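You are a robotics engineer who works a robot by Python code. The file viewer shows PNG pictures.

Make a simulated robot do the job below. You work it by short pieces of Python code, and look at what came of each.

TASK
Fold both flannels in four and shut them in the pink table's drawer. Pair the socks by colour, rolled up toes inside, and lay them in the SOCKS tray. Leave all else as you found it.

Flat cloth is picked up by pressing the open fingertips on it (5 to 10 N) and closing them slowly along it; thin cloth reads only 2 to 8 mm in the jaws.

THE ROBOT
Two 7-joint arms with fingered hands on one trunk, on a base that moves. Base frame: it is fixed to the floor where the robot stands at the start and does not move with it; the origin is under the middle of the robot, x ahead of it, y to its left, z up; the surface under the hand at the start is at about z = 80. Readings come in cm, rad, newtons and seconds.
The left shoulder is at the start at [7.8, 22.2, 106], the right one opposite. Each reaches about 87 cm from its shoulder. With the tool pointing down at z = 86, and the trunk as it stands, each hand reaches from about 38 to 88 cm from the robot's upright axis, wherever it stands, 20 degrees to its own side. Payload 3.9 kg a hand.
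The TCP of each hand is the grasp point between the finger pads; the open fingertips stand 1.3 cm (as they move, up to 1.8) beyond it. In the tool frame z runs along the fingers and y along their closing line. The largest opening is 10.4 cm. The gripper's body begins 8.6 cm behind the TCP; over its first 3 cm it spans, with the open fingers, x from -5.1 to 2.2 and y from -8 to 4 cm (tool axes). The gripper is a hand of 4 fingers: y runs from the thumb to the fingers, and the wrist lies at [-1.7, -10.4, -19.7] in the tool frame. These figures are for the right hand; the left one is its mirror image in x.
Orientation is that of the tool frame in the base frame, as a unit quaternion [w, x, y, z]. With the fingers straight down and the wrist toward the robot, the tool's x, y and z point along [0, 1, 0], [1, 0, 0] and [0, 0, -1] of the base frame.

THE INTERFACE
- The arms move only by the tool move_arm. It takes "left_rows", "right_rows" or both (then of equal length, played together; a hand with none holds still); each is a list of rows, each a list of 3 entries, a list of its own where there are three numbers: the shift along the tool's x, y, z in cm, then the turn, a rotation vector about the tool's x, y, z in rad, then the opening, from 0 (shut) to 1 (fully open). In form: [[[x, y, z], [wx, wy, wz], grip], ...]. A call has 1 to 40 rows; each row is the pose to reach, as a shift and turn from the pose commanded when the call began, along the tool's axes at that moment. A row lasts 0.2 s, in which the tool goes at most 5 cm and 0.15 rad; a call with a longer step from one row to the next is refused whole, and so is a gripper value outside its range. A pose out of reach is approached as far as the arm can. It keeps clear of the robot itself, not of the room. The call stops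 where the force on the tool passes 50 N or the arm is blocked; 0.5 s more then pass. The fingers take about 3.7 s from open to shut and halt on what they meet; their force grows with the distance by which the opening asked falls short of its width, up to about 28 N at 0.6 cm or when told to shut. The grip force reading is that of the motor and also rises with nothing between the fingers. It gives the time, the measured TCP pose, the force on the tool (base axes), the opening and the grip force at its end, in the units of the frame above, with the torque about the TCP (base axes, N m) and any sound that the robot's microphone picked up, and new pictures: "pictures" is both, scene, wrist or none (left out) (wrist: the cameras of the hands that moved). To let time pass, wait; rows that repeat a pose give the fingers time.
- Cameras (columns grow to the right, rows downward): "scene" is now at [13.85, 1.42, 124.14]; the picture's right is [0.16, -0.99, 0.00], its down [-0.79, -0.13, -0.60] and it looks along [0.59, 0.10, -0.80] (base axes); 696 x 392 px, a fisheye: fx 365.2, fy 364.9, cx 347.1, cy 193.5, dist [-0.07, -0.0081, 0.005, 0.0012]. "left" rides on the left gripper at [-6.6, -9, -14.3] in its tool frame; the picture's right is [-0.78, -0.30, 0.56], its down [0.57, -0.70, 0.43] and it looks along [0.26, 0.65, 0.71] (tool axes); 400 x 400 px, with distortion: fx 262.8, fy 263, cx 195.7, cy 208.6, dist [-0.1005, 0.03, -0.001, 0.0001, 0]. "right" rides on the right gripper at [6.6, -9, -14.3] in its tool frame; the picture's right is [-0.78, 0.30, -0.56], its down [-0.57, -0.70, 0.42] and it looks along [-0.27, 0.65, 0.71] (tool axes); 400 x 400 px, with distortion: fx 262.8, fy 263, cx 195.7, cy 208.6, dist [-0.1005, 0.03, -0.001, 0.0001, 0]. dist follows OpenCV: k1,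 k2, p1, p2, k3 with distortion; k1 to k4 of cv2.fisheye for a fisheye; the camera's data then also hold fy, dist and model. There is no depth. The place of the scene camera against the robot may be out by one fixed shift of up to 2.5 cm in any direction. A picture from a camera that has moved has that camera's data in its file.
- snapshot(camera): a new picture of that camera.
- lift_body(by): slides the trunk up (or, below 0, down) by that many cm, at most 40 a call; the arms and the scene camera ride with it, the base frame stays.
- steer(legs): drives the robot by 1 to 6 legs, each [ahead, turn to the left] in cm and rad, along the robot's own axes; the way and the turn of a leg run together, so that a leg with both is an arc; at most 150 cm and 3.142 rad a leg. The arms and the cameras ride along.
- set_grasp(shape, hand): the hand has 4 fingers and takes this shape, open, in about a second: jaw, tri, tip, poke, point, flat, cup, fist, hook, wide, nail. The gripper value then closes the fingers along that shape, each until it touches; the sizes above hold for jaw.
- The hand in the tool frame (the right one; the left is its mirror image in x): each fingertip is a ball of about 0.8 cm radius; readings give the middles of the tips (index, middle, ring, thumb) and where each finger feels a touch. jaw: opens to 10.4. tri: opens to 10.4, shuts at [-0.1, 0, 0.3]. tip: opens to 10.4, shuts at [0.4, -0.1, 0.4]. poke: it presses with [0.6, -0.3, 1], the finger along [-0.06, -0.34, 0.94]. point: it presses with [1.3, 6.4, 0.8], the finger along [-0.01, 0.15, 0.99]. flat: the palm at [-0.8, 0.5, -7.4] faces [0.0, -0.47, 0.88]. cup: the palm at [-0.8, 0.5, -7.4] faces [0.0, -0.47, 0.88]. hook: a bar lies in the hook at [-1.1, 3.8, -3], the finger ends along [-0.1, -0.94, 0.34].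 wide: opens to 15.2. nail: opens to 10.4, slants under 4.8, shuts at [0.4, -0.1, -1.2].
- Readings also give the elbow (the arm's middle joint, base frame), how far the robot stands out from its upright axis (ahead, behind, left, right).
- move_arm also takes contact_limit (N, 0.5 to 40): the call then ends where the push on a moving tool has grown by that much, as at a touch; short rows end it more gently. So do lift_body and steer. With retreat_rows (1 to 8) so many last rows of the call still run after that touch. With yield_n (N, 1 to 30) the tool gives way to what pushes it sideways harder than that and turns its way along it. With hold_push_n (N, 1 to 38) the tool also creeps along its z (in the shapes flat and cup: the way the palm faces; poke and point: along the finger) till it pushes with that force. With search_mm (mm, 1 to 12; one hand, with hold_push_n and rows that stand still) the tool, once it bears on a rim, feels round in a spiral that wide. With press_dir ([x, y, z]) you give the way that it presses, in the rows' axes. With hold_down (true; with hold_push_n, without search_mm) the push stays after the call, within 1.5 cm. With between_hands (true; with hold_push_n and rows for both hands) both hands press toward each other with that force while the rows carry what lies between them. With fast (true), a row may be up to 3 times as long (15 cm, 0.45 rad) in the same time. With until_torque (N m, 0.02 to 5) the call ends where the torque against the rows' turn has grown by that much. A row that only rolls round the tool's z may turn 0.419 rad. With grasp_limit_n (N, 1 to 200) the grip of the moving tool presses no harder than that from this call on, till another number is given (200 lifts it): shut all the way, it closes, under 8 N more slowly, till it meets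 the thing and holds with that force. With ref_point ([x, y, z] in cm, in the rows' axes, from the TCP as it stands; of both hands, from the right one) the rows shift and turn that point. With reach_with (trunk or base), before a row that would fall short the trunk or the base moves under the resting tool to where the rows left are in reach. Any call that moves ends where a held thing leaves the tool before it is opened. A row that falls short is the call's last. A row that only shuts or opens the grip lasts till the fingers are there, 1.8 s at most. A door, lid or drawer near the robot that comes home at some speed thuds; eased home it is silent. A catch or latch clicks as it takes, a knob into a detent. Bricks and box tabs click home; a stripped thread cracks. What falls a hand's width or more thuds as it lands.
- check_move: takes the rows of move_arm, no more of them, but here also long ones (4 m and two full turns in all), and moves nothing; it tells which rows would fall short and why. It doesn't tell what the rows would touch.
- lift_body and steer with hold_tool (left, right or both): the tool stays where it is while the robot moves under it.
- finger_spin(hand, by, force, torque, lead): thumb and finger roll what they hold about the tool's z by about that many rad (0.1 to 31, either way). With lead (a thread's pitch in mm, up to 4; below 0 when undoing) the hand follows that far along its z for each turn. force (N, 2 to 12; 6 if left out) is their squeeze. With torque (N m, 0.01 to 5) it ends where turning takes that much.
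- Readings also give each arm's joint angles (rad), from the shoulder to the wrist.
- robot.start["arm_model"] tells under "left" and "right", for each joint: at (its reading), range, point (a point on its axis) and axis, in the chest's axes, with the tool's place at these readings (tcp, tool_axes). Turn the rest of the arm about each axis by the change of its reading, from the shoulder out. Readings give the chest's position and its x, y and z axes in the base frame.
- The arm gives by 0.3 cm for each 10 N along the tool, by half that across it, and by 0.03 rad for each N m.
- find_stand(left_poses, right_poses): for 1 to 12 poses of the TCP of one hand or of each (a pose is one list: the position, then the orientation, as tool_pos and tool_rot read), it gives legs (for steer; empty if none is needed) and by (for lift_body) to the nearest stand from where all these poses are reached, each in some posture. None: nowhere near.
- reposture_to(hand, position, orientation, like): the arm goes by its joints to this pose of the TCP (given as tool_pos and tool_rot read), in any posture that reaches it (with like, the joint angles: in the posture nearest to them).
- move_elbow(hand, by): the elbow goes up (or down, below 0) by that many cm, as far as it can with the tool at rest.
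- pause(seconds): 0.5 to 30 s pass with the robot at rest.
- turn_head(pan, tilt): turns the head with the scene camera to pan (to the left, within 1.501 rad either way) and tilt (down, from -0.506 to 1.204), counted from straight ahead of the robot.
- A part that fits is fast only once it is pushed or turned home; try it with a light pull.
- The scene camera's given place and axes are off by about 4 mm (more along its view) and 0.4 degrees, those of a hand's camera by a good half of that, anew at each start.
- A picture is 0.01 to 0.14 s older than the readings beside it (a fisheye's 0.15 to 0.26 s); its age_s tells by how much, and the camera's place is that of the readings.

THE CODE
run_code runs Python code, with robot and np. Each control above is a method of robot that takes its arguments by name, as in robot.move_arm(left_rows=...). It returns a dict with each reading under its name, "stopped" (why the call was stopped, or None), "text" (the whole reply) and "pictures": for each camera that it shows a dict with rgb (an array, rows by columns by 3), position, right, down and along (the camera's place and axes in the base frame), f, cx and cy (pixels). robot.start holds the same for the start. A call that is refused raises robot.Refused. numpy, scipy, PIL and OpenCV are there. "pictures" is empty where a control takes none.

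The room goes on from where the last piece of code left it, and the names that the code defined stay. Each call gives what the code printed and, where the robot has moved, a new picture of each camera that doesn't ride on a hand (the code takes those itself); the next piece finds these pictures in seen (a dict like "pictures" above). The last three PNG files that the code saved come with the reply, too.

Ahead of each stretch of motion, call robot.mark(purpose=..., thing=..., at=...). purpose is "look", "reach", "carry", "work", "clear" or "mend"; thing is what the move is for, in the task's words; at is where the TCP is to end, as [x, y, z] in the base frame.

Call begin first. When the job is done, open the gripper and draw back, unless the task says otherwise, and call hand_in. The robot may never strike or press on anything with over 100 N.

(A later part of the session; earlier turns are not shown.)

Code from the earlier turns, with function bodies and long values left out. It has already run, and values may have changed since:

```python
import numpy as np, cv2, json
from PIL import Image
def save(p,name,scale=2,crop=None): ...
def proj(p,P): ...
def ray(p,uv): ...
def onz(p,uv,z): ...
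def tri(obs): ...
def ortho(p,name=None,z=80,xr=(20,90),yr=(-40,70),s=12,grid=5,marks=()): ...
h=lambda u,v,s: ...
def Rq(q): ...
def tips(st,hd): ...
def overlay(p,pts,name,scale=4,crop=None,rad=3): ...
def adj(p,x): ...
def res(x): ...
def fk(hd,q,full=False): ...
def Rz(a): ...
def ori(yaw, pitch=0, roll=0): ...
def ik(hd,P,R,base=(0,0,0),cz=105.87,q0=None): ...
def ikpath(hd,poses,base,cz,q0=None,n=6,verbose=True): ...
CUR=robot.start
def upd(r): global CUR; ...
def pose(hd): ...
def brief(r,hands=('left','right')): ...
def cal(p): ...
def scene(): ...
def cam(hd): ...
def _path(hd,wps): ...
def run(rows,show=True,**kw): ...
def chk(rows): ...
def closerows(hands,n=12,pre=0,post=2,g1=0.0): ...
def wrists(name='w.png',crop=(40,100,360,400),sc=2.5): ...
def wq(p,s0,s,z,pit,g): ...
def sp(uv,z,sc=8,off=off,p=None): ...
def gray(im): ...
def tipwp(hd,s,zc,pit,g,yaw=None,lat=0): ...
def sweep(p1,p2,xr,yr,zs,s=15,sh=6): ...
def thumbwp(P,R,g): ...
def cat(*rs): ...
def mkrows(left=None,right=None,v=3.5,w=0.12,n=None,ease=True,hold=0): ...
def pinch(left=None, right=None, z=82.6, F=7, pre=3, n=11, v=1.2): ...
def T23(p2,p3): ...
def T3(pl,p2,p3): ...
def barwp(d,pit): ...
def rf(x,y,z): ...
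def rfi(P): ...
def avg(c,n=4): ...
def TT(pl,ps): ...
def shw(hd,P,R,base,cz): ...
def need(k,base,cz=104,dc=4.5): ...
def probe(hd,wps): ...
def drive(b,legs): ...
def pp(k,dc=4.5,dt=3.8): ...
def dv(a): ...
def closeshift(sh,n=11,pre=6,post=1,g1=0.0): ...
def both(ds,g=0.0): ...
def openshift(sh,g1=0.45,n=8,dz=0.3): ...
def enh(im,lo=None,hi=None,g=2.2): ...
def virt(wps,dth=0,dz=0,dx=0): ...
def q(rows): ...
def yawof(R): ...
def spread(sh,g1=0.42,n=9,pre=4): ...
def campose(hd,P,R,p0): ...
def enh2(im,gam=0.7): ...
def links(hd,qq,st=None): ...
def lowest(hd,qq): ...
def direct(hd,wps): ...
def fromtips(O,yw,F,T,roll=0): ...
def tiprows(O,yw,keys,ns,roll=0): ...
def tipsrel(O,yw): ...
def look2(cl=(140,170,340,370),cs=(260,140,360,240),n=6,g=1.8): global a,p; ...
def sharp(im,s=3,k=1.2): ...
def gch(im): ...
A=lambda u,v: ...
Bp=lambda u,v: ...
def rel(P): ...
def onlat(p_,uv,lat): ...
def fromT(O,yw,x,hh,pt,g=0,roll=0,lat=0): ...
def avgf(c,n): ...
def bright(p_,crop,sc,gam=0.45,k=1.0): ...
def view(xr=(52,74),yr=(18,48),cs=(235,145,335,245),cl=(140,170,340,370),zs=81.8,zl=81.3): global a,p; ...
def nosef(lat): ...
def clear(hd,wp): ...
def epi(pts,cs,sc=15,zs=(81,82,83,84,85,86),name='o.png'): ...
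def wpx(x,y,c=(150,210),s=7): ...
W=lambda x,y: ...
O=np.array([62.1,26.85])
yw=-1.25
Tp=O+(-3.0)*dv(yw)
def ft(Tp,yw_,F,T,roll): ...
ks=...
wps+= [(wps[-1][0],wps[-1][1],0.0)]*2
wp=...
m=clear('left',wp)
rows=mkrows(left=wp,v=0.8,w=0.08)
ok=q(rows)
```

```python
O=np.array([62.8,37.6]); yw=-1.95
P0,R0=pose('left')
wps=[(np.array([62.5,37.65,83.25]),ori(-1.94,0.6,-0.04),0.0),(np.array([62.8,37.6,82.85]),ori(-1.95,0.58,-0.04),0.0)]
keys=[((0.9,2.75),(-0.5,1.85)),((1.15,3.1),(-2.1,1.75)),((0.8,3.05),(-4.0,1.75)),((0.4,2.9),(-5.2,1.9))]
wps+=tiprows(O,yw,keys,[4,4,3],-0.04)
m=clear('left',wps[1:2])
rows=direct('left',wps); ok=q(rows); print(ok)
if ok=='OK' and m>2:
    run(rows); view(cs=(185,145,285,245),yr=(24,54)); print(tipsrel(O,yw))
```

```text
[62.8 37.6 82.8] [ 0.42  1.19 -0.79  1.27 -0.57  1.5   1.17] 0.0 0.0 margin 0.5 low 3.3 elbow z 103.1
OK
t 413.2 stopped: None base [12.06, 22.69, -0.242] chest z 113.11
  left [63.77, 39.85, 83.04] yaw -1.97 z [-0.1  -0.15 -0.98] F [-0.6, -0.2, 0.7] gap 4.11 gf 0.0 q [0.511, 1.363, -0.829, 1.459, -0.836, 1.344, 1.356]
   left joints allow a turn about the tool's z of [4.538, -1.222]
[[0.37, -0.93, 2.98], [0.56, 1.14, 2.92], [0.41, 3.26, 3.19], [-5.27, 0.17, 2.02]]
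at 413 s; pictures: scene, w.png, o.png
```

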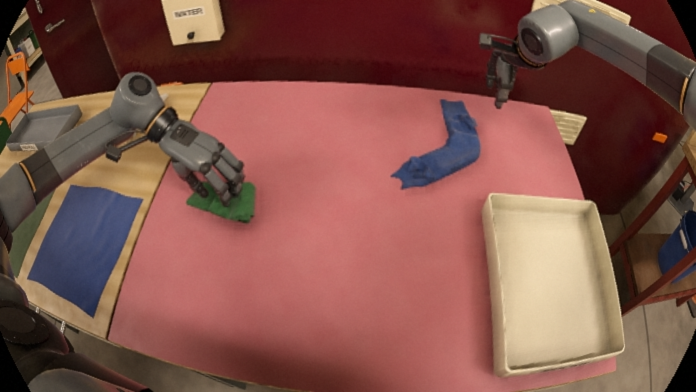

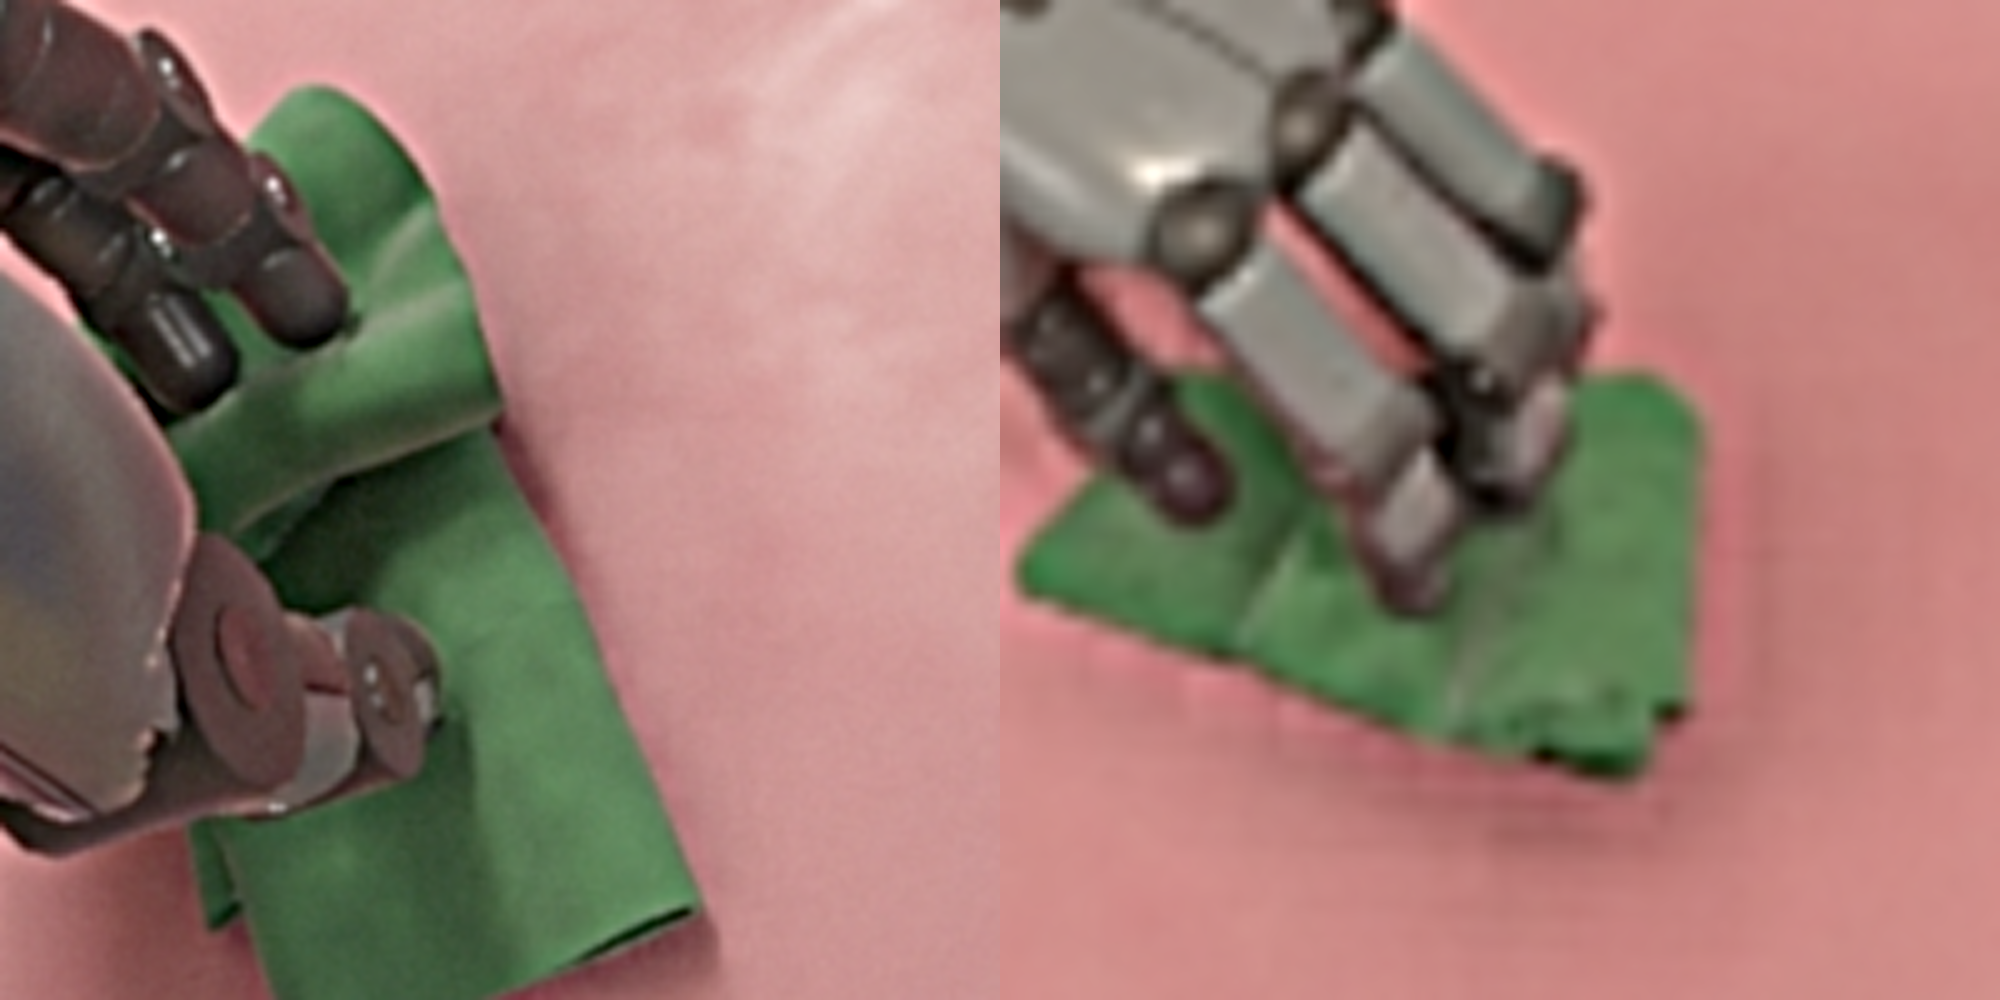

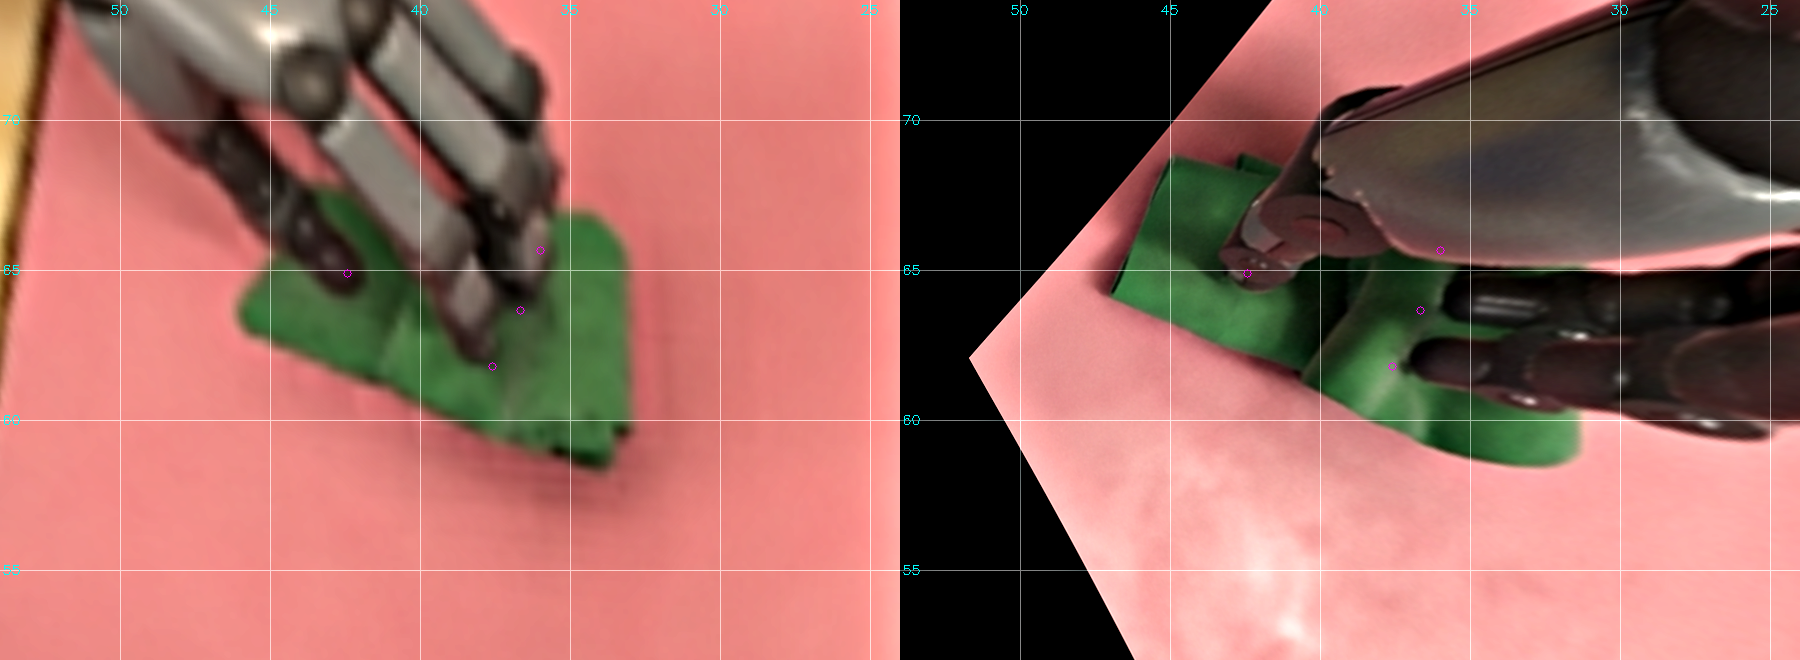

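```python
O=np.array([63.7,39.2]); yw=-1.95   # nose of the roll
print(tipsrel(O,yw))
keys=[((2.2,2.95),(-3.45,2.0)),((3.2,4.2),(-2.8,1.8)),((6.3,4.3),(-1.4,1.55)),((8.2,3.6),(0.0,1.5)),((9.2,2.8),(1.0,1.5))]
wps=tiprows(O,yw,keys,[3,4,3,3],-0.05)
for w in wps: print(np.round(w[0],2),round(float(np.arccos(-w[1][2,2])),2),w[2])
rows=direct('left',wps); ok=q(rows); print(ok)
if ok=='OK':
    robot.mark(purpose='work',thing='green socks',at=[round(float(x),1) for x in wps[-1][0]])
    run(rows); view(cs=(185,145,285,245),yr=(24,54)); print(tipsrel(O,yw))
```

```text
[[2.19, -1.18, 2.98], [2.38, 0.9, 2.92], [2.23, 3.01, 3.19], [-3.45, -0.07, 2.02]]
[63.88 39.6  83.22] 0.25 0.413
[63.79 39.37 83.39] 0.32 0.436
[63.7  39.14 83.55] 0.38 0.463
[63.49 38.61 83.54] 0.37 0.504
[63.28 38.09 83.52] 0.36 0.545
[63.07 37.56 83.5 ] 0.35 0.586
[62.86 37.04 83.48] 0.35 0.628
[62.65 36.51 83.36] 0.32 0.636
[62.44 35.99 83.24] 0.29 0.645
[62.23 35.47 83.12] 0.26 0.655
[62.11 35.15 82.99] 0.23 0.649
[61.98 34.83 82.86] 0.2 0.644
[61.85 34.51 82.72] 0.16 0.64
OK
t 416.3 stopped: None base [12.06, 22.69, -0.242] chest z 113.11
  left [61.9, 34.63, 82.59] yaw -1.96 z [-0.1  -0.12 -0.99] F [-0.4, 0.2, 0.1] gap 6.75 gf 0.1 q [0.546, 1.325, -0.864, 1.576, -0.906, 1.236, 1.497]
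   left joints allow a turn about the tool's z of [4.712, -1.047]
[[9.13, -1.04, 2.6], [9.18, 1.12, 2.57], [9.06, 3.36, 2.9], [0.74, -0.02, 1.49]]
at 416 s; pictures: scene, w.png, o.png
```

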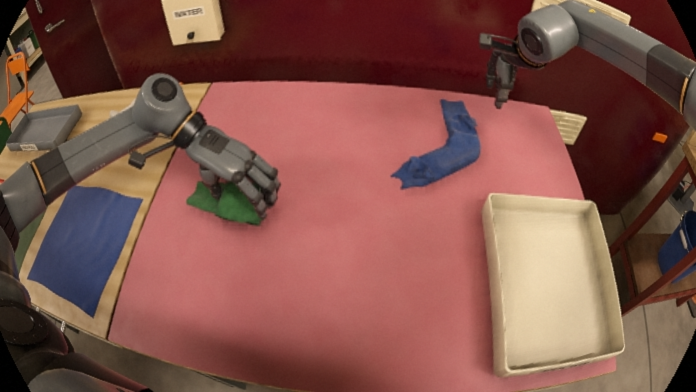

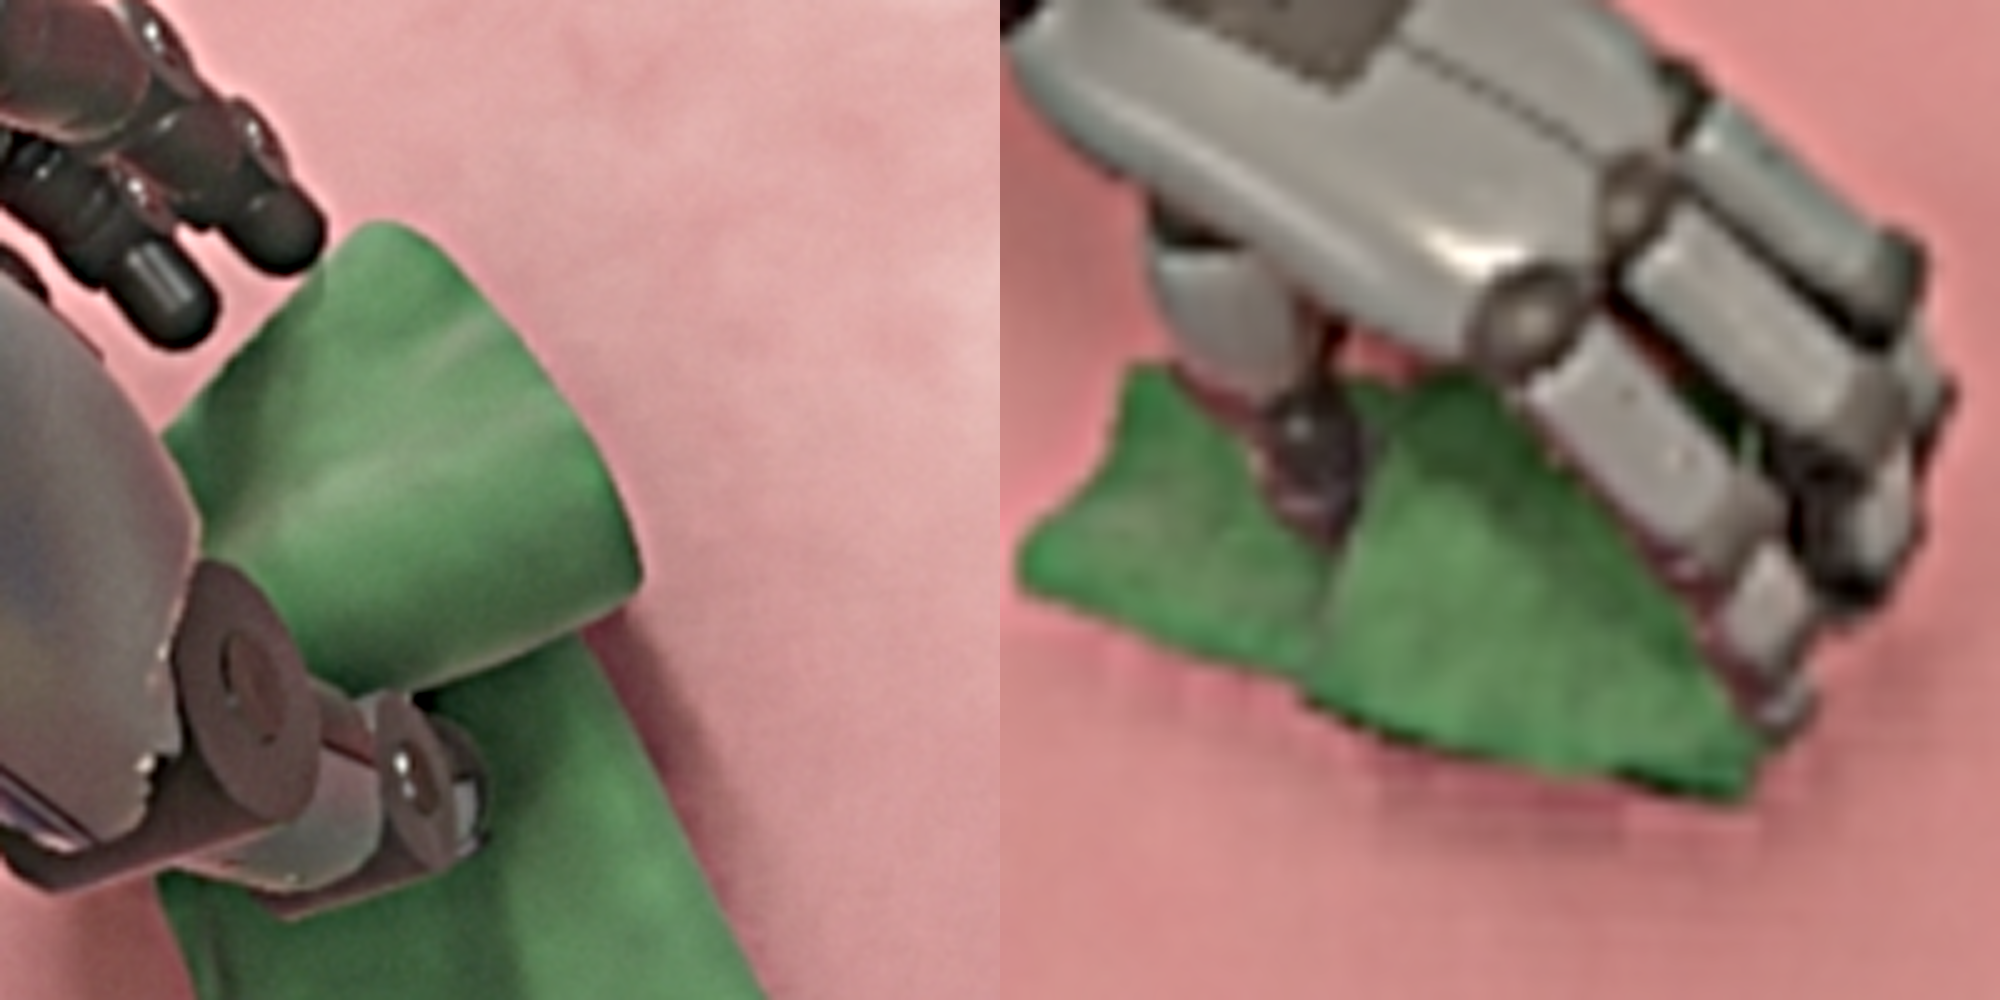

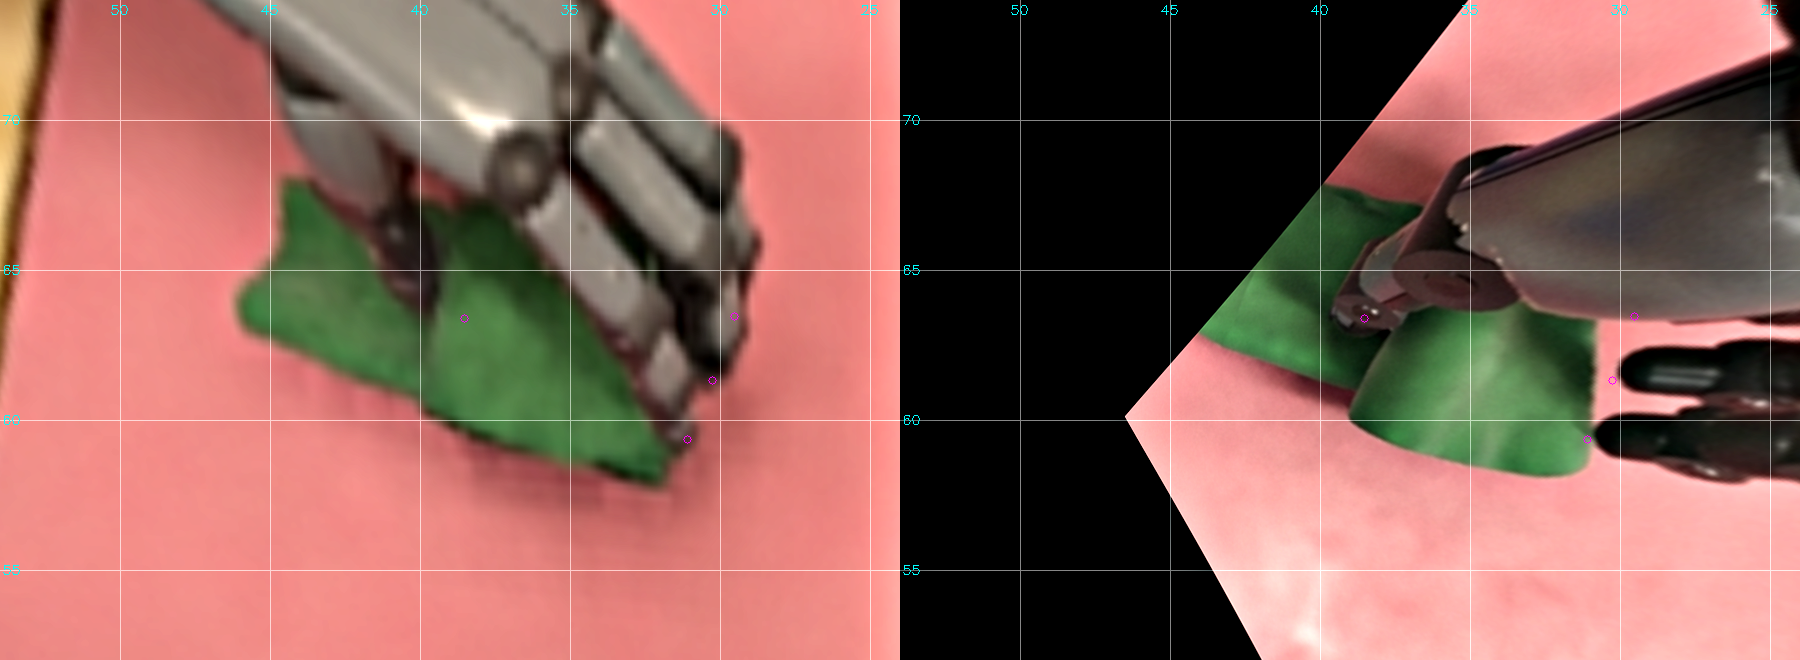

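```python
Op=O.copy()
O=np.array([61.4,31.8]); yw=-1.65
w1=fromtips(Op,-1.93,(8.3,3.5),(-0.9,1.9),-0.05)
w2=fromtips(Op,-1.88,(8.0,4.6),(-1.0,4.2),-0.06)
w3=fromtips(O,-1.76,(2.0,3.6),(-5.0,4.9),-0.07)
w4=fromtips(O,-1.68,(2.1,2.0),(-3.3,3.8),-0.08)
w5=fromtips(O,yw,(1.9,0.95),(-3.1,2.15),-0.08)
wp=[w1,w2,w3,w4,w5]
m=clear('left',wp)
rows=mkrows(left=wp,v=0.9,w=0.08); ok=q(rows); print(len(rows['left_rows']),ok,[r[2] for r in rows['left_rows']])
if ok=='OK':
    robot.mark(purpose='reach',thing='green socks',at=[round(float(x),1) for x in w5[0]])
    run(rows); view(cs=(195,145,295,245),yr=(24,54)); print(tipsrel(O,yw))
```

```text
[62.4 35.8 83.3] [ 0.54  1.34 -0.85  1.55 -0.87  1.26  1.47] 0.0 0.0 margin 0.75 low 11.3 elbow z 107.8
[62.7 35.9 85. ] [ 0.6   1.4  -0.86  1.63 -0.96  1.23  1.64] 0.0 0.0 margin 0.78 low 15.1 elbow z 109.8
[61.7 33.2 84.8] [ 0.76  1.37 -0.95  1.75 -1.23  1.17  2.05] 0.0 0.0 margin 0.76 low 18.6 elbow z 110.9
[61.5 32.3 83.5] [ 0.85  1.31 -1.02  1.76 -1.4   1.2   2.28] 0.01 0.001 margin 0.73 low 19.1 elbow z 110.6
[61.5 32.3 82.1] [ 0.77  1.33 -1.    1.75 -1.34  1.12  2.21] 0.0 0.0 margin 0.76 low 16.7 elbow z 110.0
16 OK [0.668, 0.729, 0.736, 0.724, 0.708, 0.684, 0.649, 0.609, 0.565, 0.523, 0.478, 0.431, 0.39, 0.359, 0.342, 0.336]
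t 420.0 stopped: None base [12.06, 22.69, -0.242] chest z 113.11
  left [61.42, 32.24, 82.16] yaw -1.63 z [-0.06  0.24 -0.97] F [-0.5, -0.2, 1.1] gap 2.82 gf 2.6 q [0.764, 1.332, -0.997, 1.758, -1.34, 1.117, 2.222]
   left joints allow a turn about the tool's z of [5.585, -0.524]
[[1.35, -0.81, 1.37], [1.61, 1.02, 1.12], [1.2, 3.1, 1.27], [-2.28, -0.07, 2.24]]
at 420 s; pictures: scene, w.png, o.png
```

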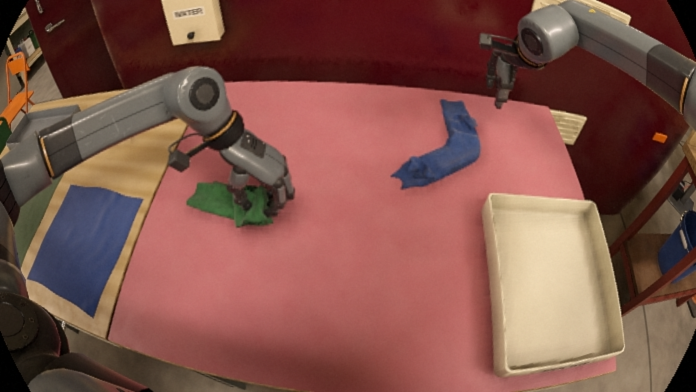

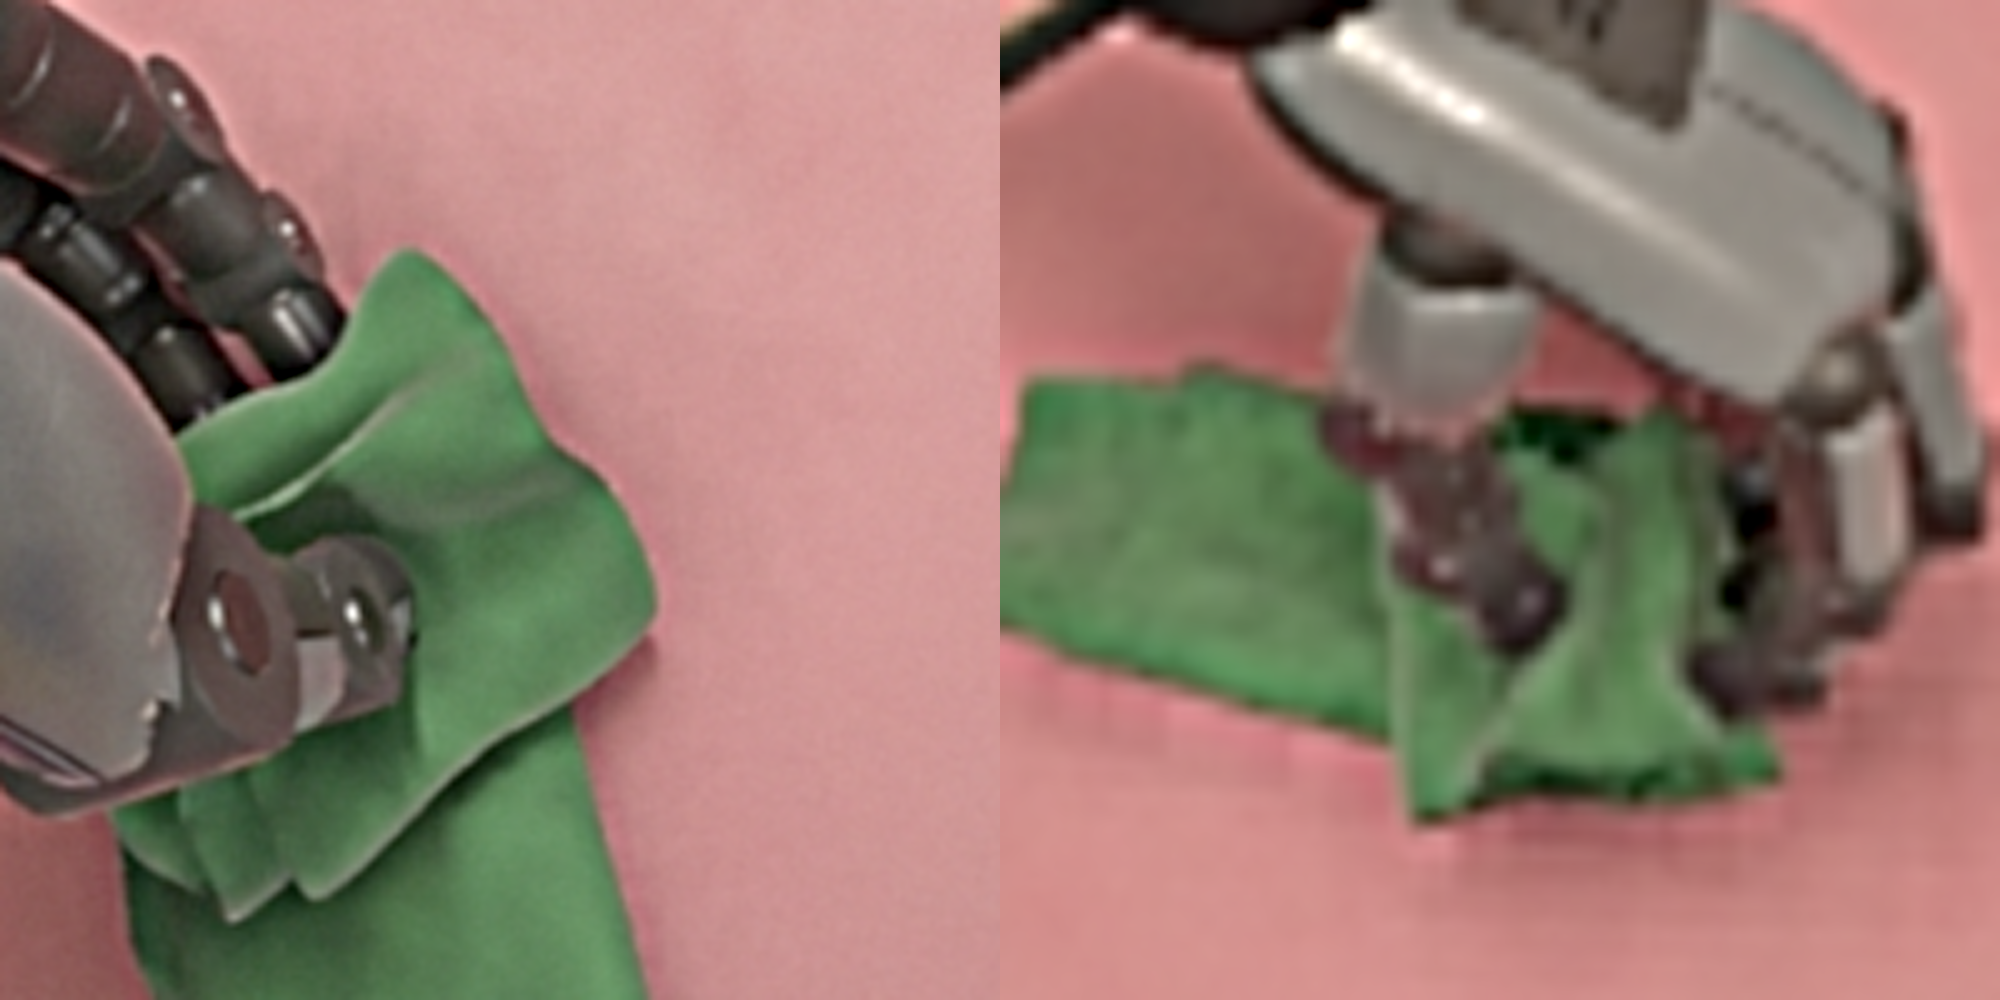

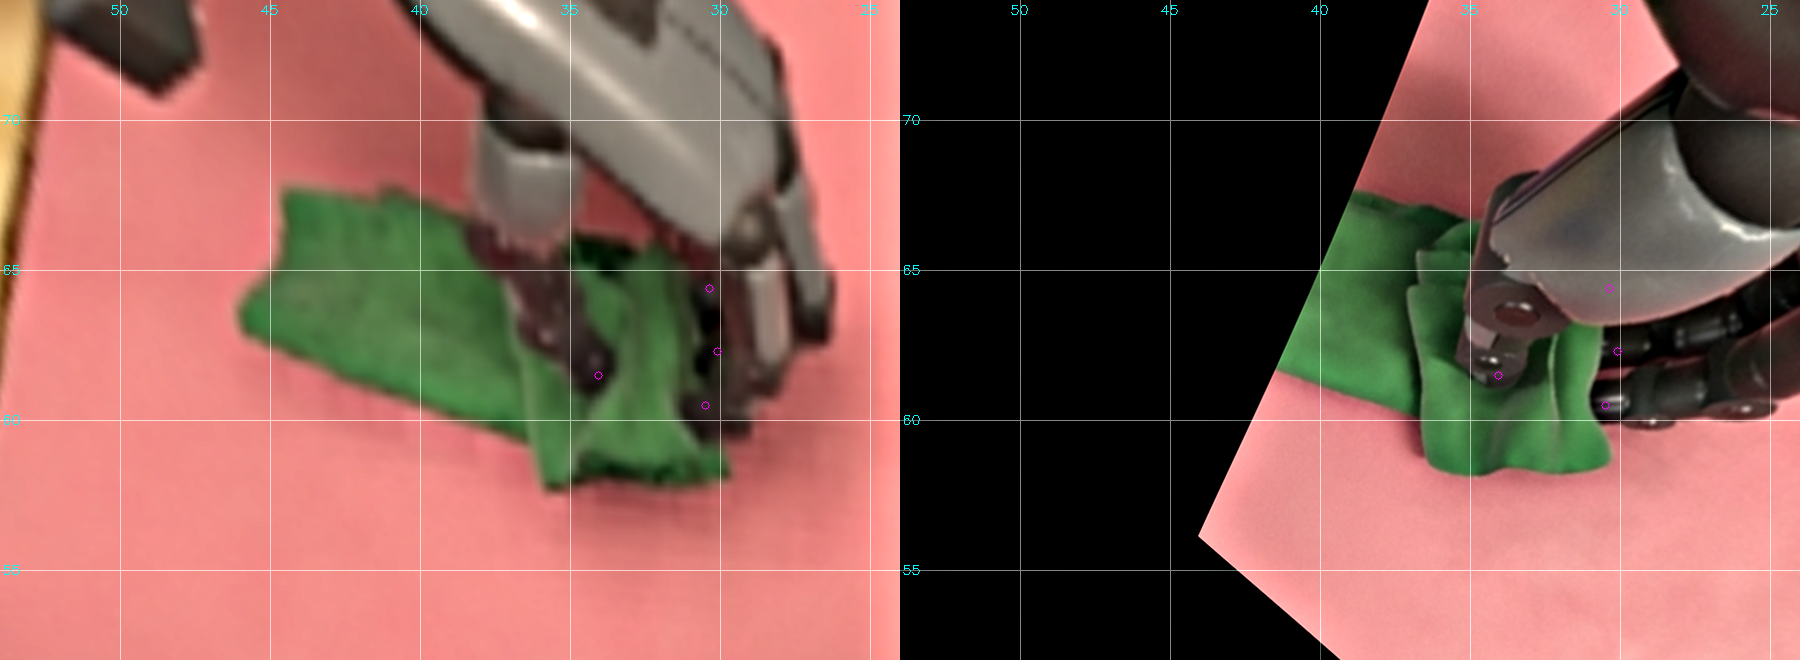

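```python
print(CUR['text'][:560])
a=avgf('left',20); p=avgf('scene',20)
Image.fromarray(np.hstack([bright(a,(150,205,290,365),6,0.45,1.3),cv2.resize(bright(p,(225,178,285,238),16,0.55,1.5),(960,960))])).save('w.png')
```

```text
t: 420.0
left_tool_pos: [61.42, 32.24, 82.16]
left_tool_rot: [-0.119, 0.992, -0.034, -0.035]
left_contact_force: [-0.5, -0.2, 1.1]
left_ft_torque: [0.0, -0.03, 0.01]
left_finger_gap: 2.82
left_grasp_force: 2.6
left_shape: jaw
left_fingertips: [[-0.78, 1.88, 0.22], [1.06, 2.19, 0.25], [3.13, 1.76, 0.04], [-0.04, -1.85, 0.16]]
left_joint angles: [0.764, 1.332, -0.997, 1.758, -1.34, 1.117, 2.222]
left_elbow: [44.5, 64.1, 110.0]
right_tool_pos: [76.98, -11.96, 91.99]
right_tool_rot: [0.002, 0.79, 0.613, -0.001]
right_contact_force: [-0.3, 0.3, 0.0]
right_ft_
at 420 s; pictures: w.png
```

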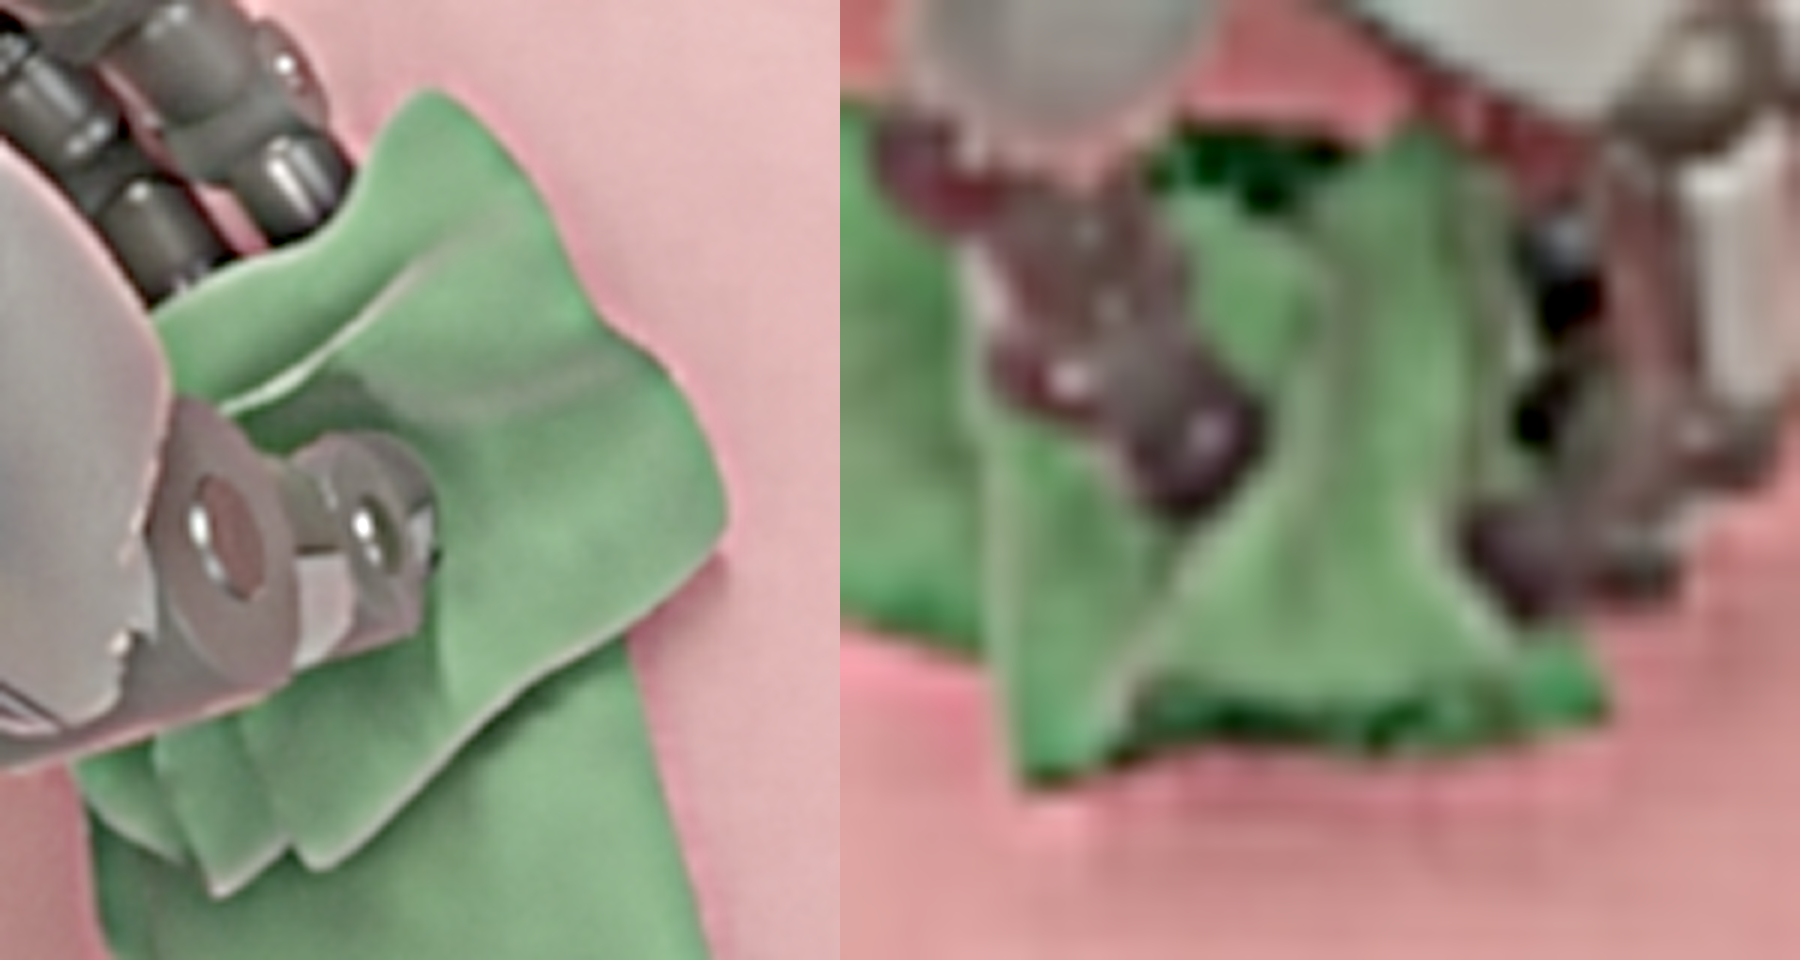

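```python
ks=[((1.55,0.92),(-2.85,2.1)),((1.15,0.92),(-2.7,2.1)),((0.8,1.0),(-2.6,2.15)),((0.45,1.2),(-2.55,2.3)),((0.15,1.5),(-2.5,2.6)),((-0.15,1.8),(-2.35,2.8))]
wps=[fromtips(O,yw,F,T,-0.08) for F,T in ks]
wps+= [(wps[-1][0],wps[-1][1],0.0)]*2
for w in wps: print(np.round(w[0],2),round(float(np.arccos(-w[1][2,2])),2),w[2])
rows=direct('left',wps); ok=q(rows); print(ok)
if ok=='OK':
    robot.mark(purpose='work',thing='green socks',at=[round(float(x),1) for x in wps[-1][0]])
    run(rows,grasp_limit_n=9); view(cs=(195,145,295,245),yr=(24,54)); print(tipsrel(O,yw))
```

```text
[61.47 32.35 82.08] 0.27 0.279
[61.48 32.46 82.07] 0.31 0.229
[61.49 32.57 82.13] 0.34 0.186
[61.5  32.71 82.31] 0.36 0.149
[61.51 32.82 82.6 ] 0.4 0.117
[61.52 32.89 82.84] 0.43 0.074
[61.52 32.89 82.84] 0.43 0.0
[61.52 32.89 82.84] 0.43 0.0
OK
t 422.5 stopped: None base [12.06, 22.69, -0.242] chest z 113.11
  left [61.51, 32.87, 82.81] yaw -1.61 z [-0.05  0.42 -0.91] F [-0.4, -0.2, 0.0] gap 1.08 gf 9.3 q [0.89, 1.281, -1.058, 1.759, -1.492, 1.258, 2.386]
   left_mean force [-0.51, -0.08, -0.12]
   right_mean force [-0.05, 0.26, 0.01]
   left joints allow a turn about the tool's z of [5.585, -0.524]
[[-0.15, -0.82, 1.89], [-0.09, 1.16, 1.63], [-0.39, 3.02, 2.03], [-1.99, -0.01, 2.85]]
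at 423 s; pictures: scene, w.png, o.png
```

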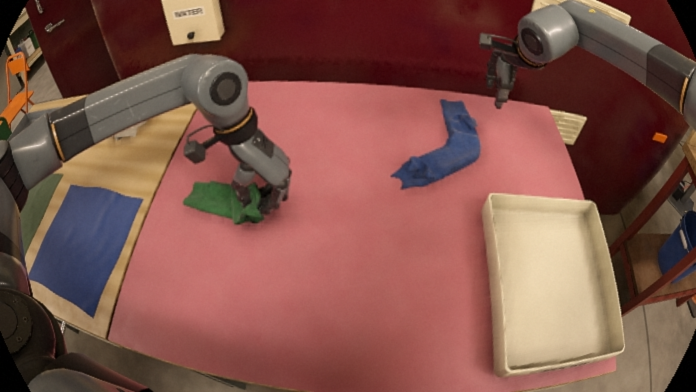

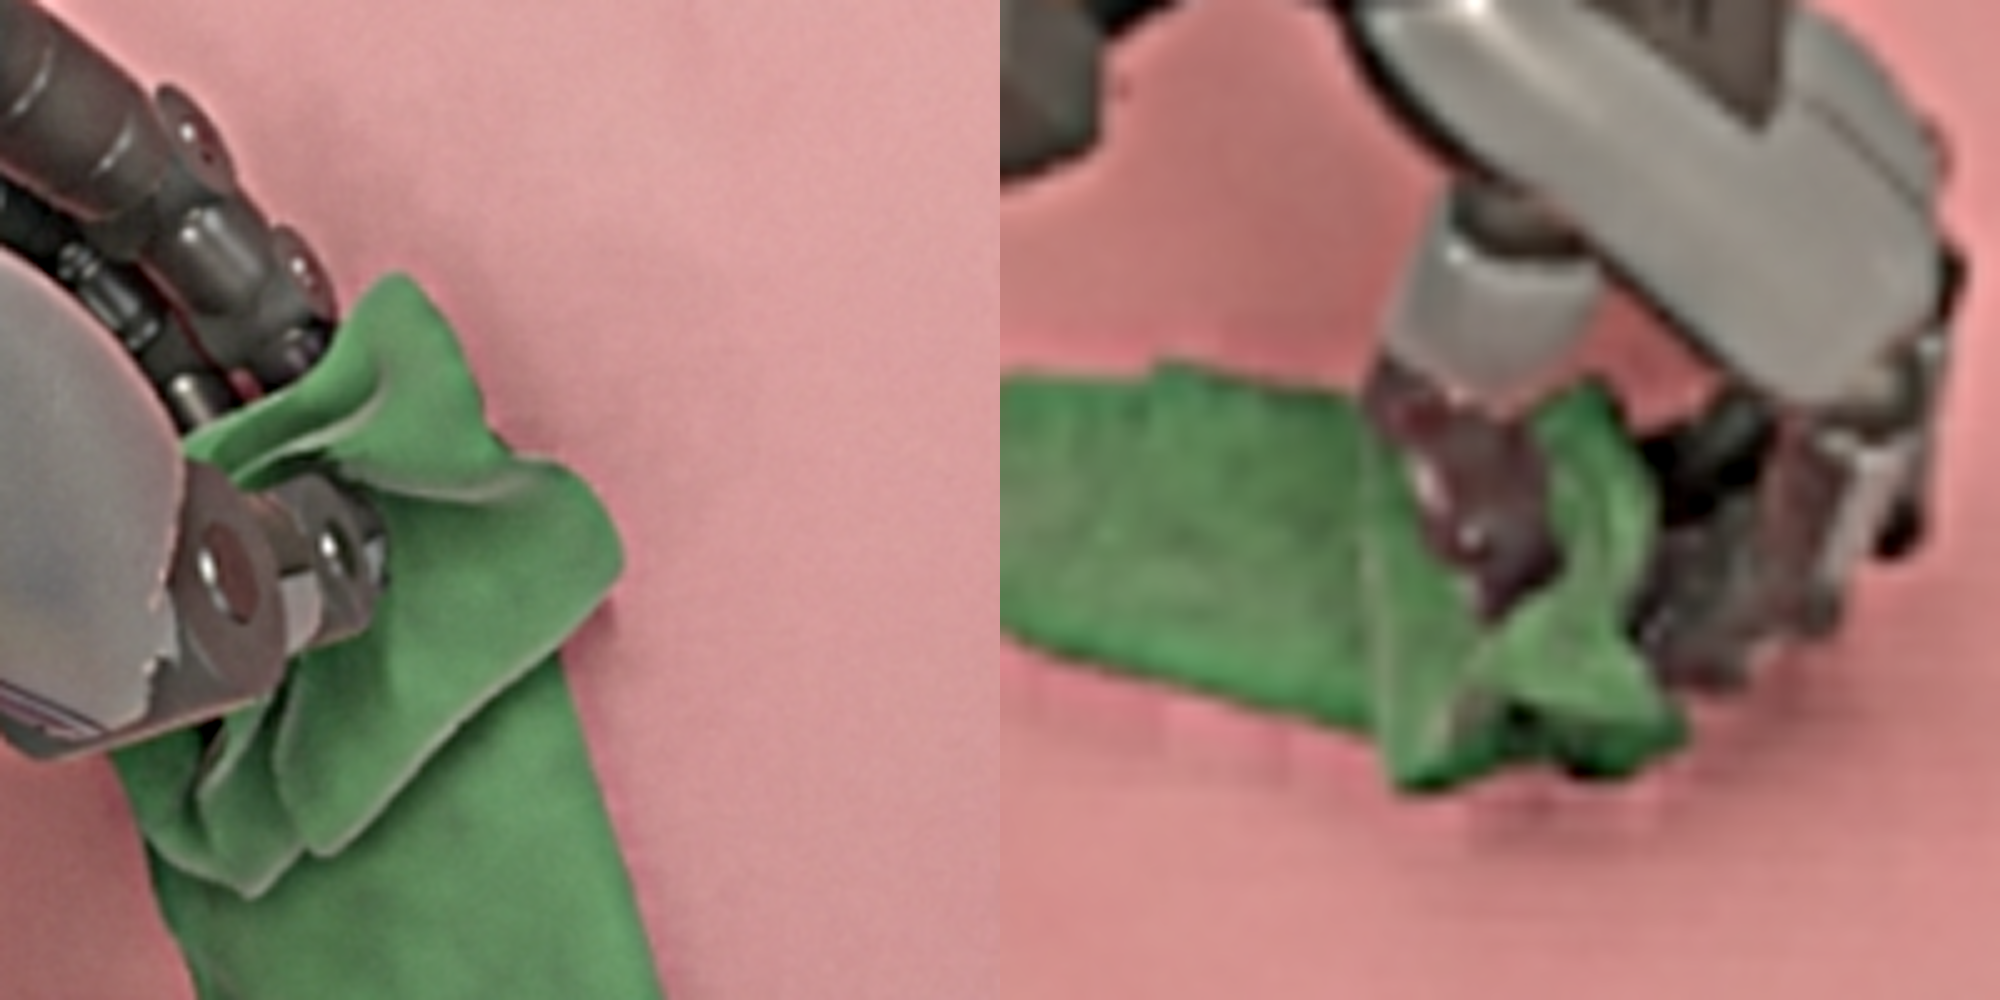

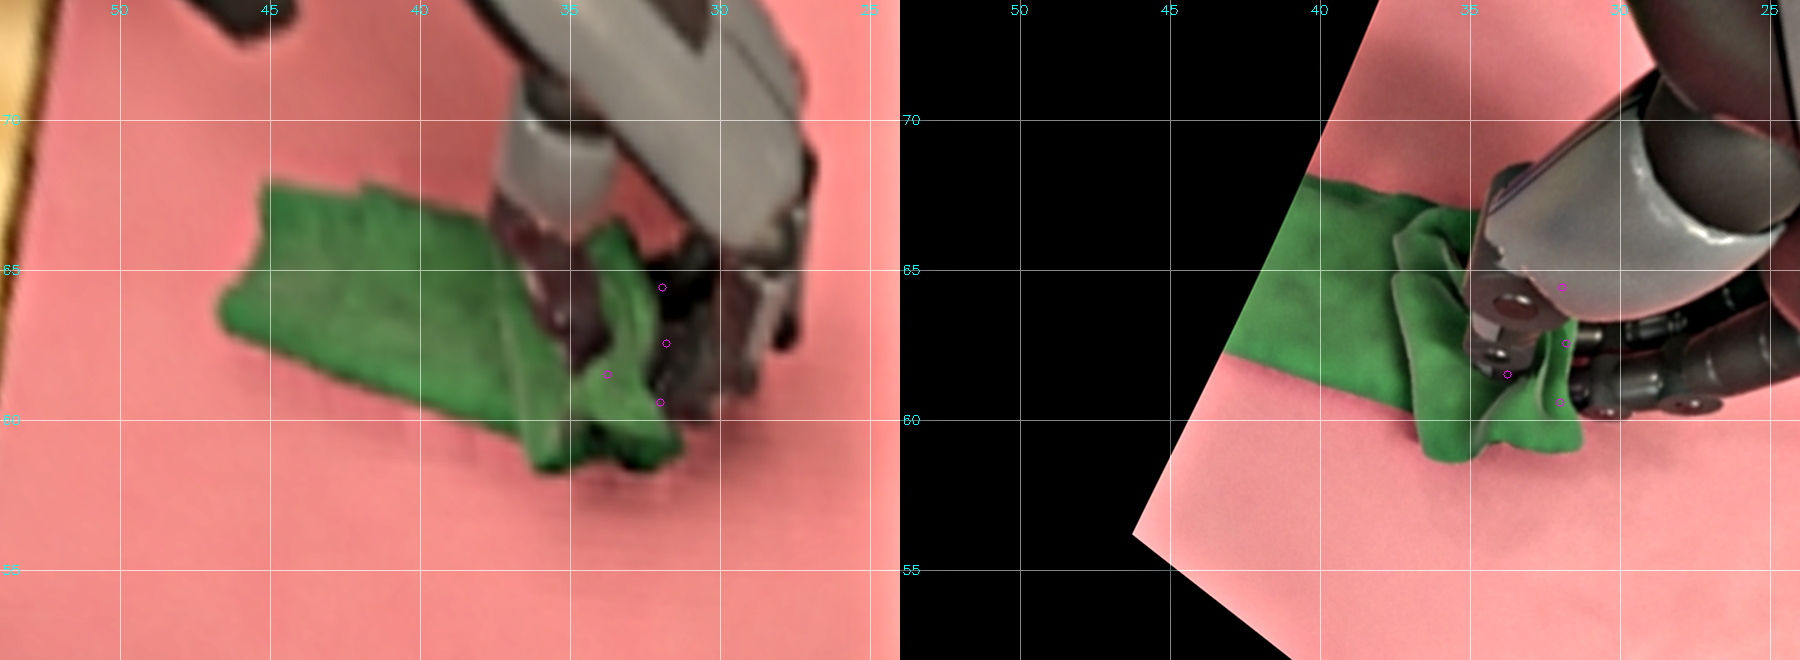

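```python
wp=[((61.5,33.4,84.4),ori(-1.63,-0.25,-0.08),0.0),((61.8,35.0,85.9),ori(-1.66,0.2,-0.08),0.0),((62.2,36.7,86.4),ori(-1.72,0.7,-0.06),0.0)]
m=clear('left',wp)
rows=mkrows(left=wp,v=1.0,w=0.12); ok=q(rows); print(len(rows['left_rows']),ok)
if ok=='OK' and m>2:
    robot.mark(purpose='work',thing='green socks',at=[63.9,41.2,83.2])
    run(rows); view(cs=(185,145,285,245),yr=(24,54))
```

```text
[61.5 33.4 84.4] [ 0.78  1.38 -0.97  1.78 -1.31  1.15  2.23] 0.0 0.0 margin 0.73 low 19.2 elbow z 111.4
[61.8 35.  85.9] [ 0.42  1.48 -0.77  1.72 -0.76  1.03  1.66] 0.0 0.0 margin 0.79 low 13.2 elbow z 110.5
[62.2 36.7 86.4] [ 0.21  1.3  -0.65  1.49 -0.37  1.3   1.21] 0.0 0.0 margin 0.71 low 4.2 elbow z 104.5
12 OK
t 425.4 stopped: None base [12.06, 22.69, -0.242] chest z 113.11
  left [62.23, 36.67, 86.45] yaw -1.76 z [-0.16 -0.63 -0.76] F [-0.6, 0.1, -0.1] gap 0.54 gf 9.0 q [0.202, 1.302, -0.646, 1.503, -0.372, 1.293, 1.213]
   left joints allow a turn about the tool's z of [4.189, -1.571]
at 427 s; pictures: scene, w.png, o.png
```

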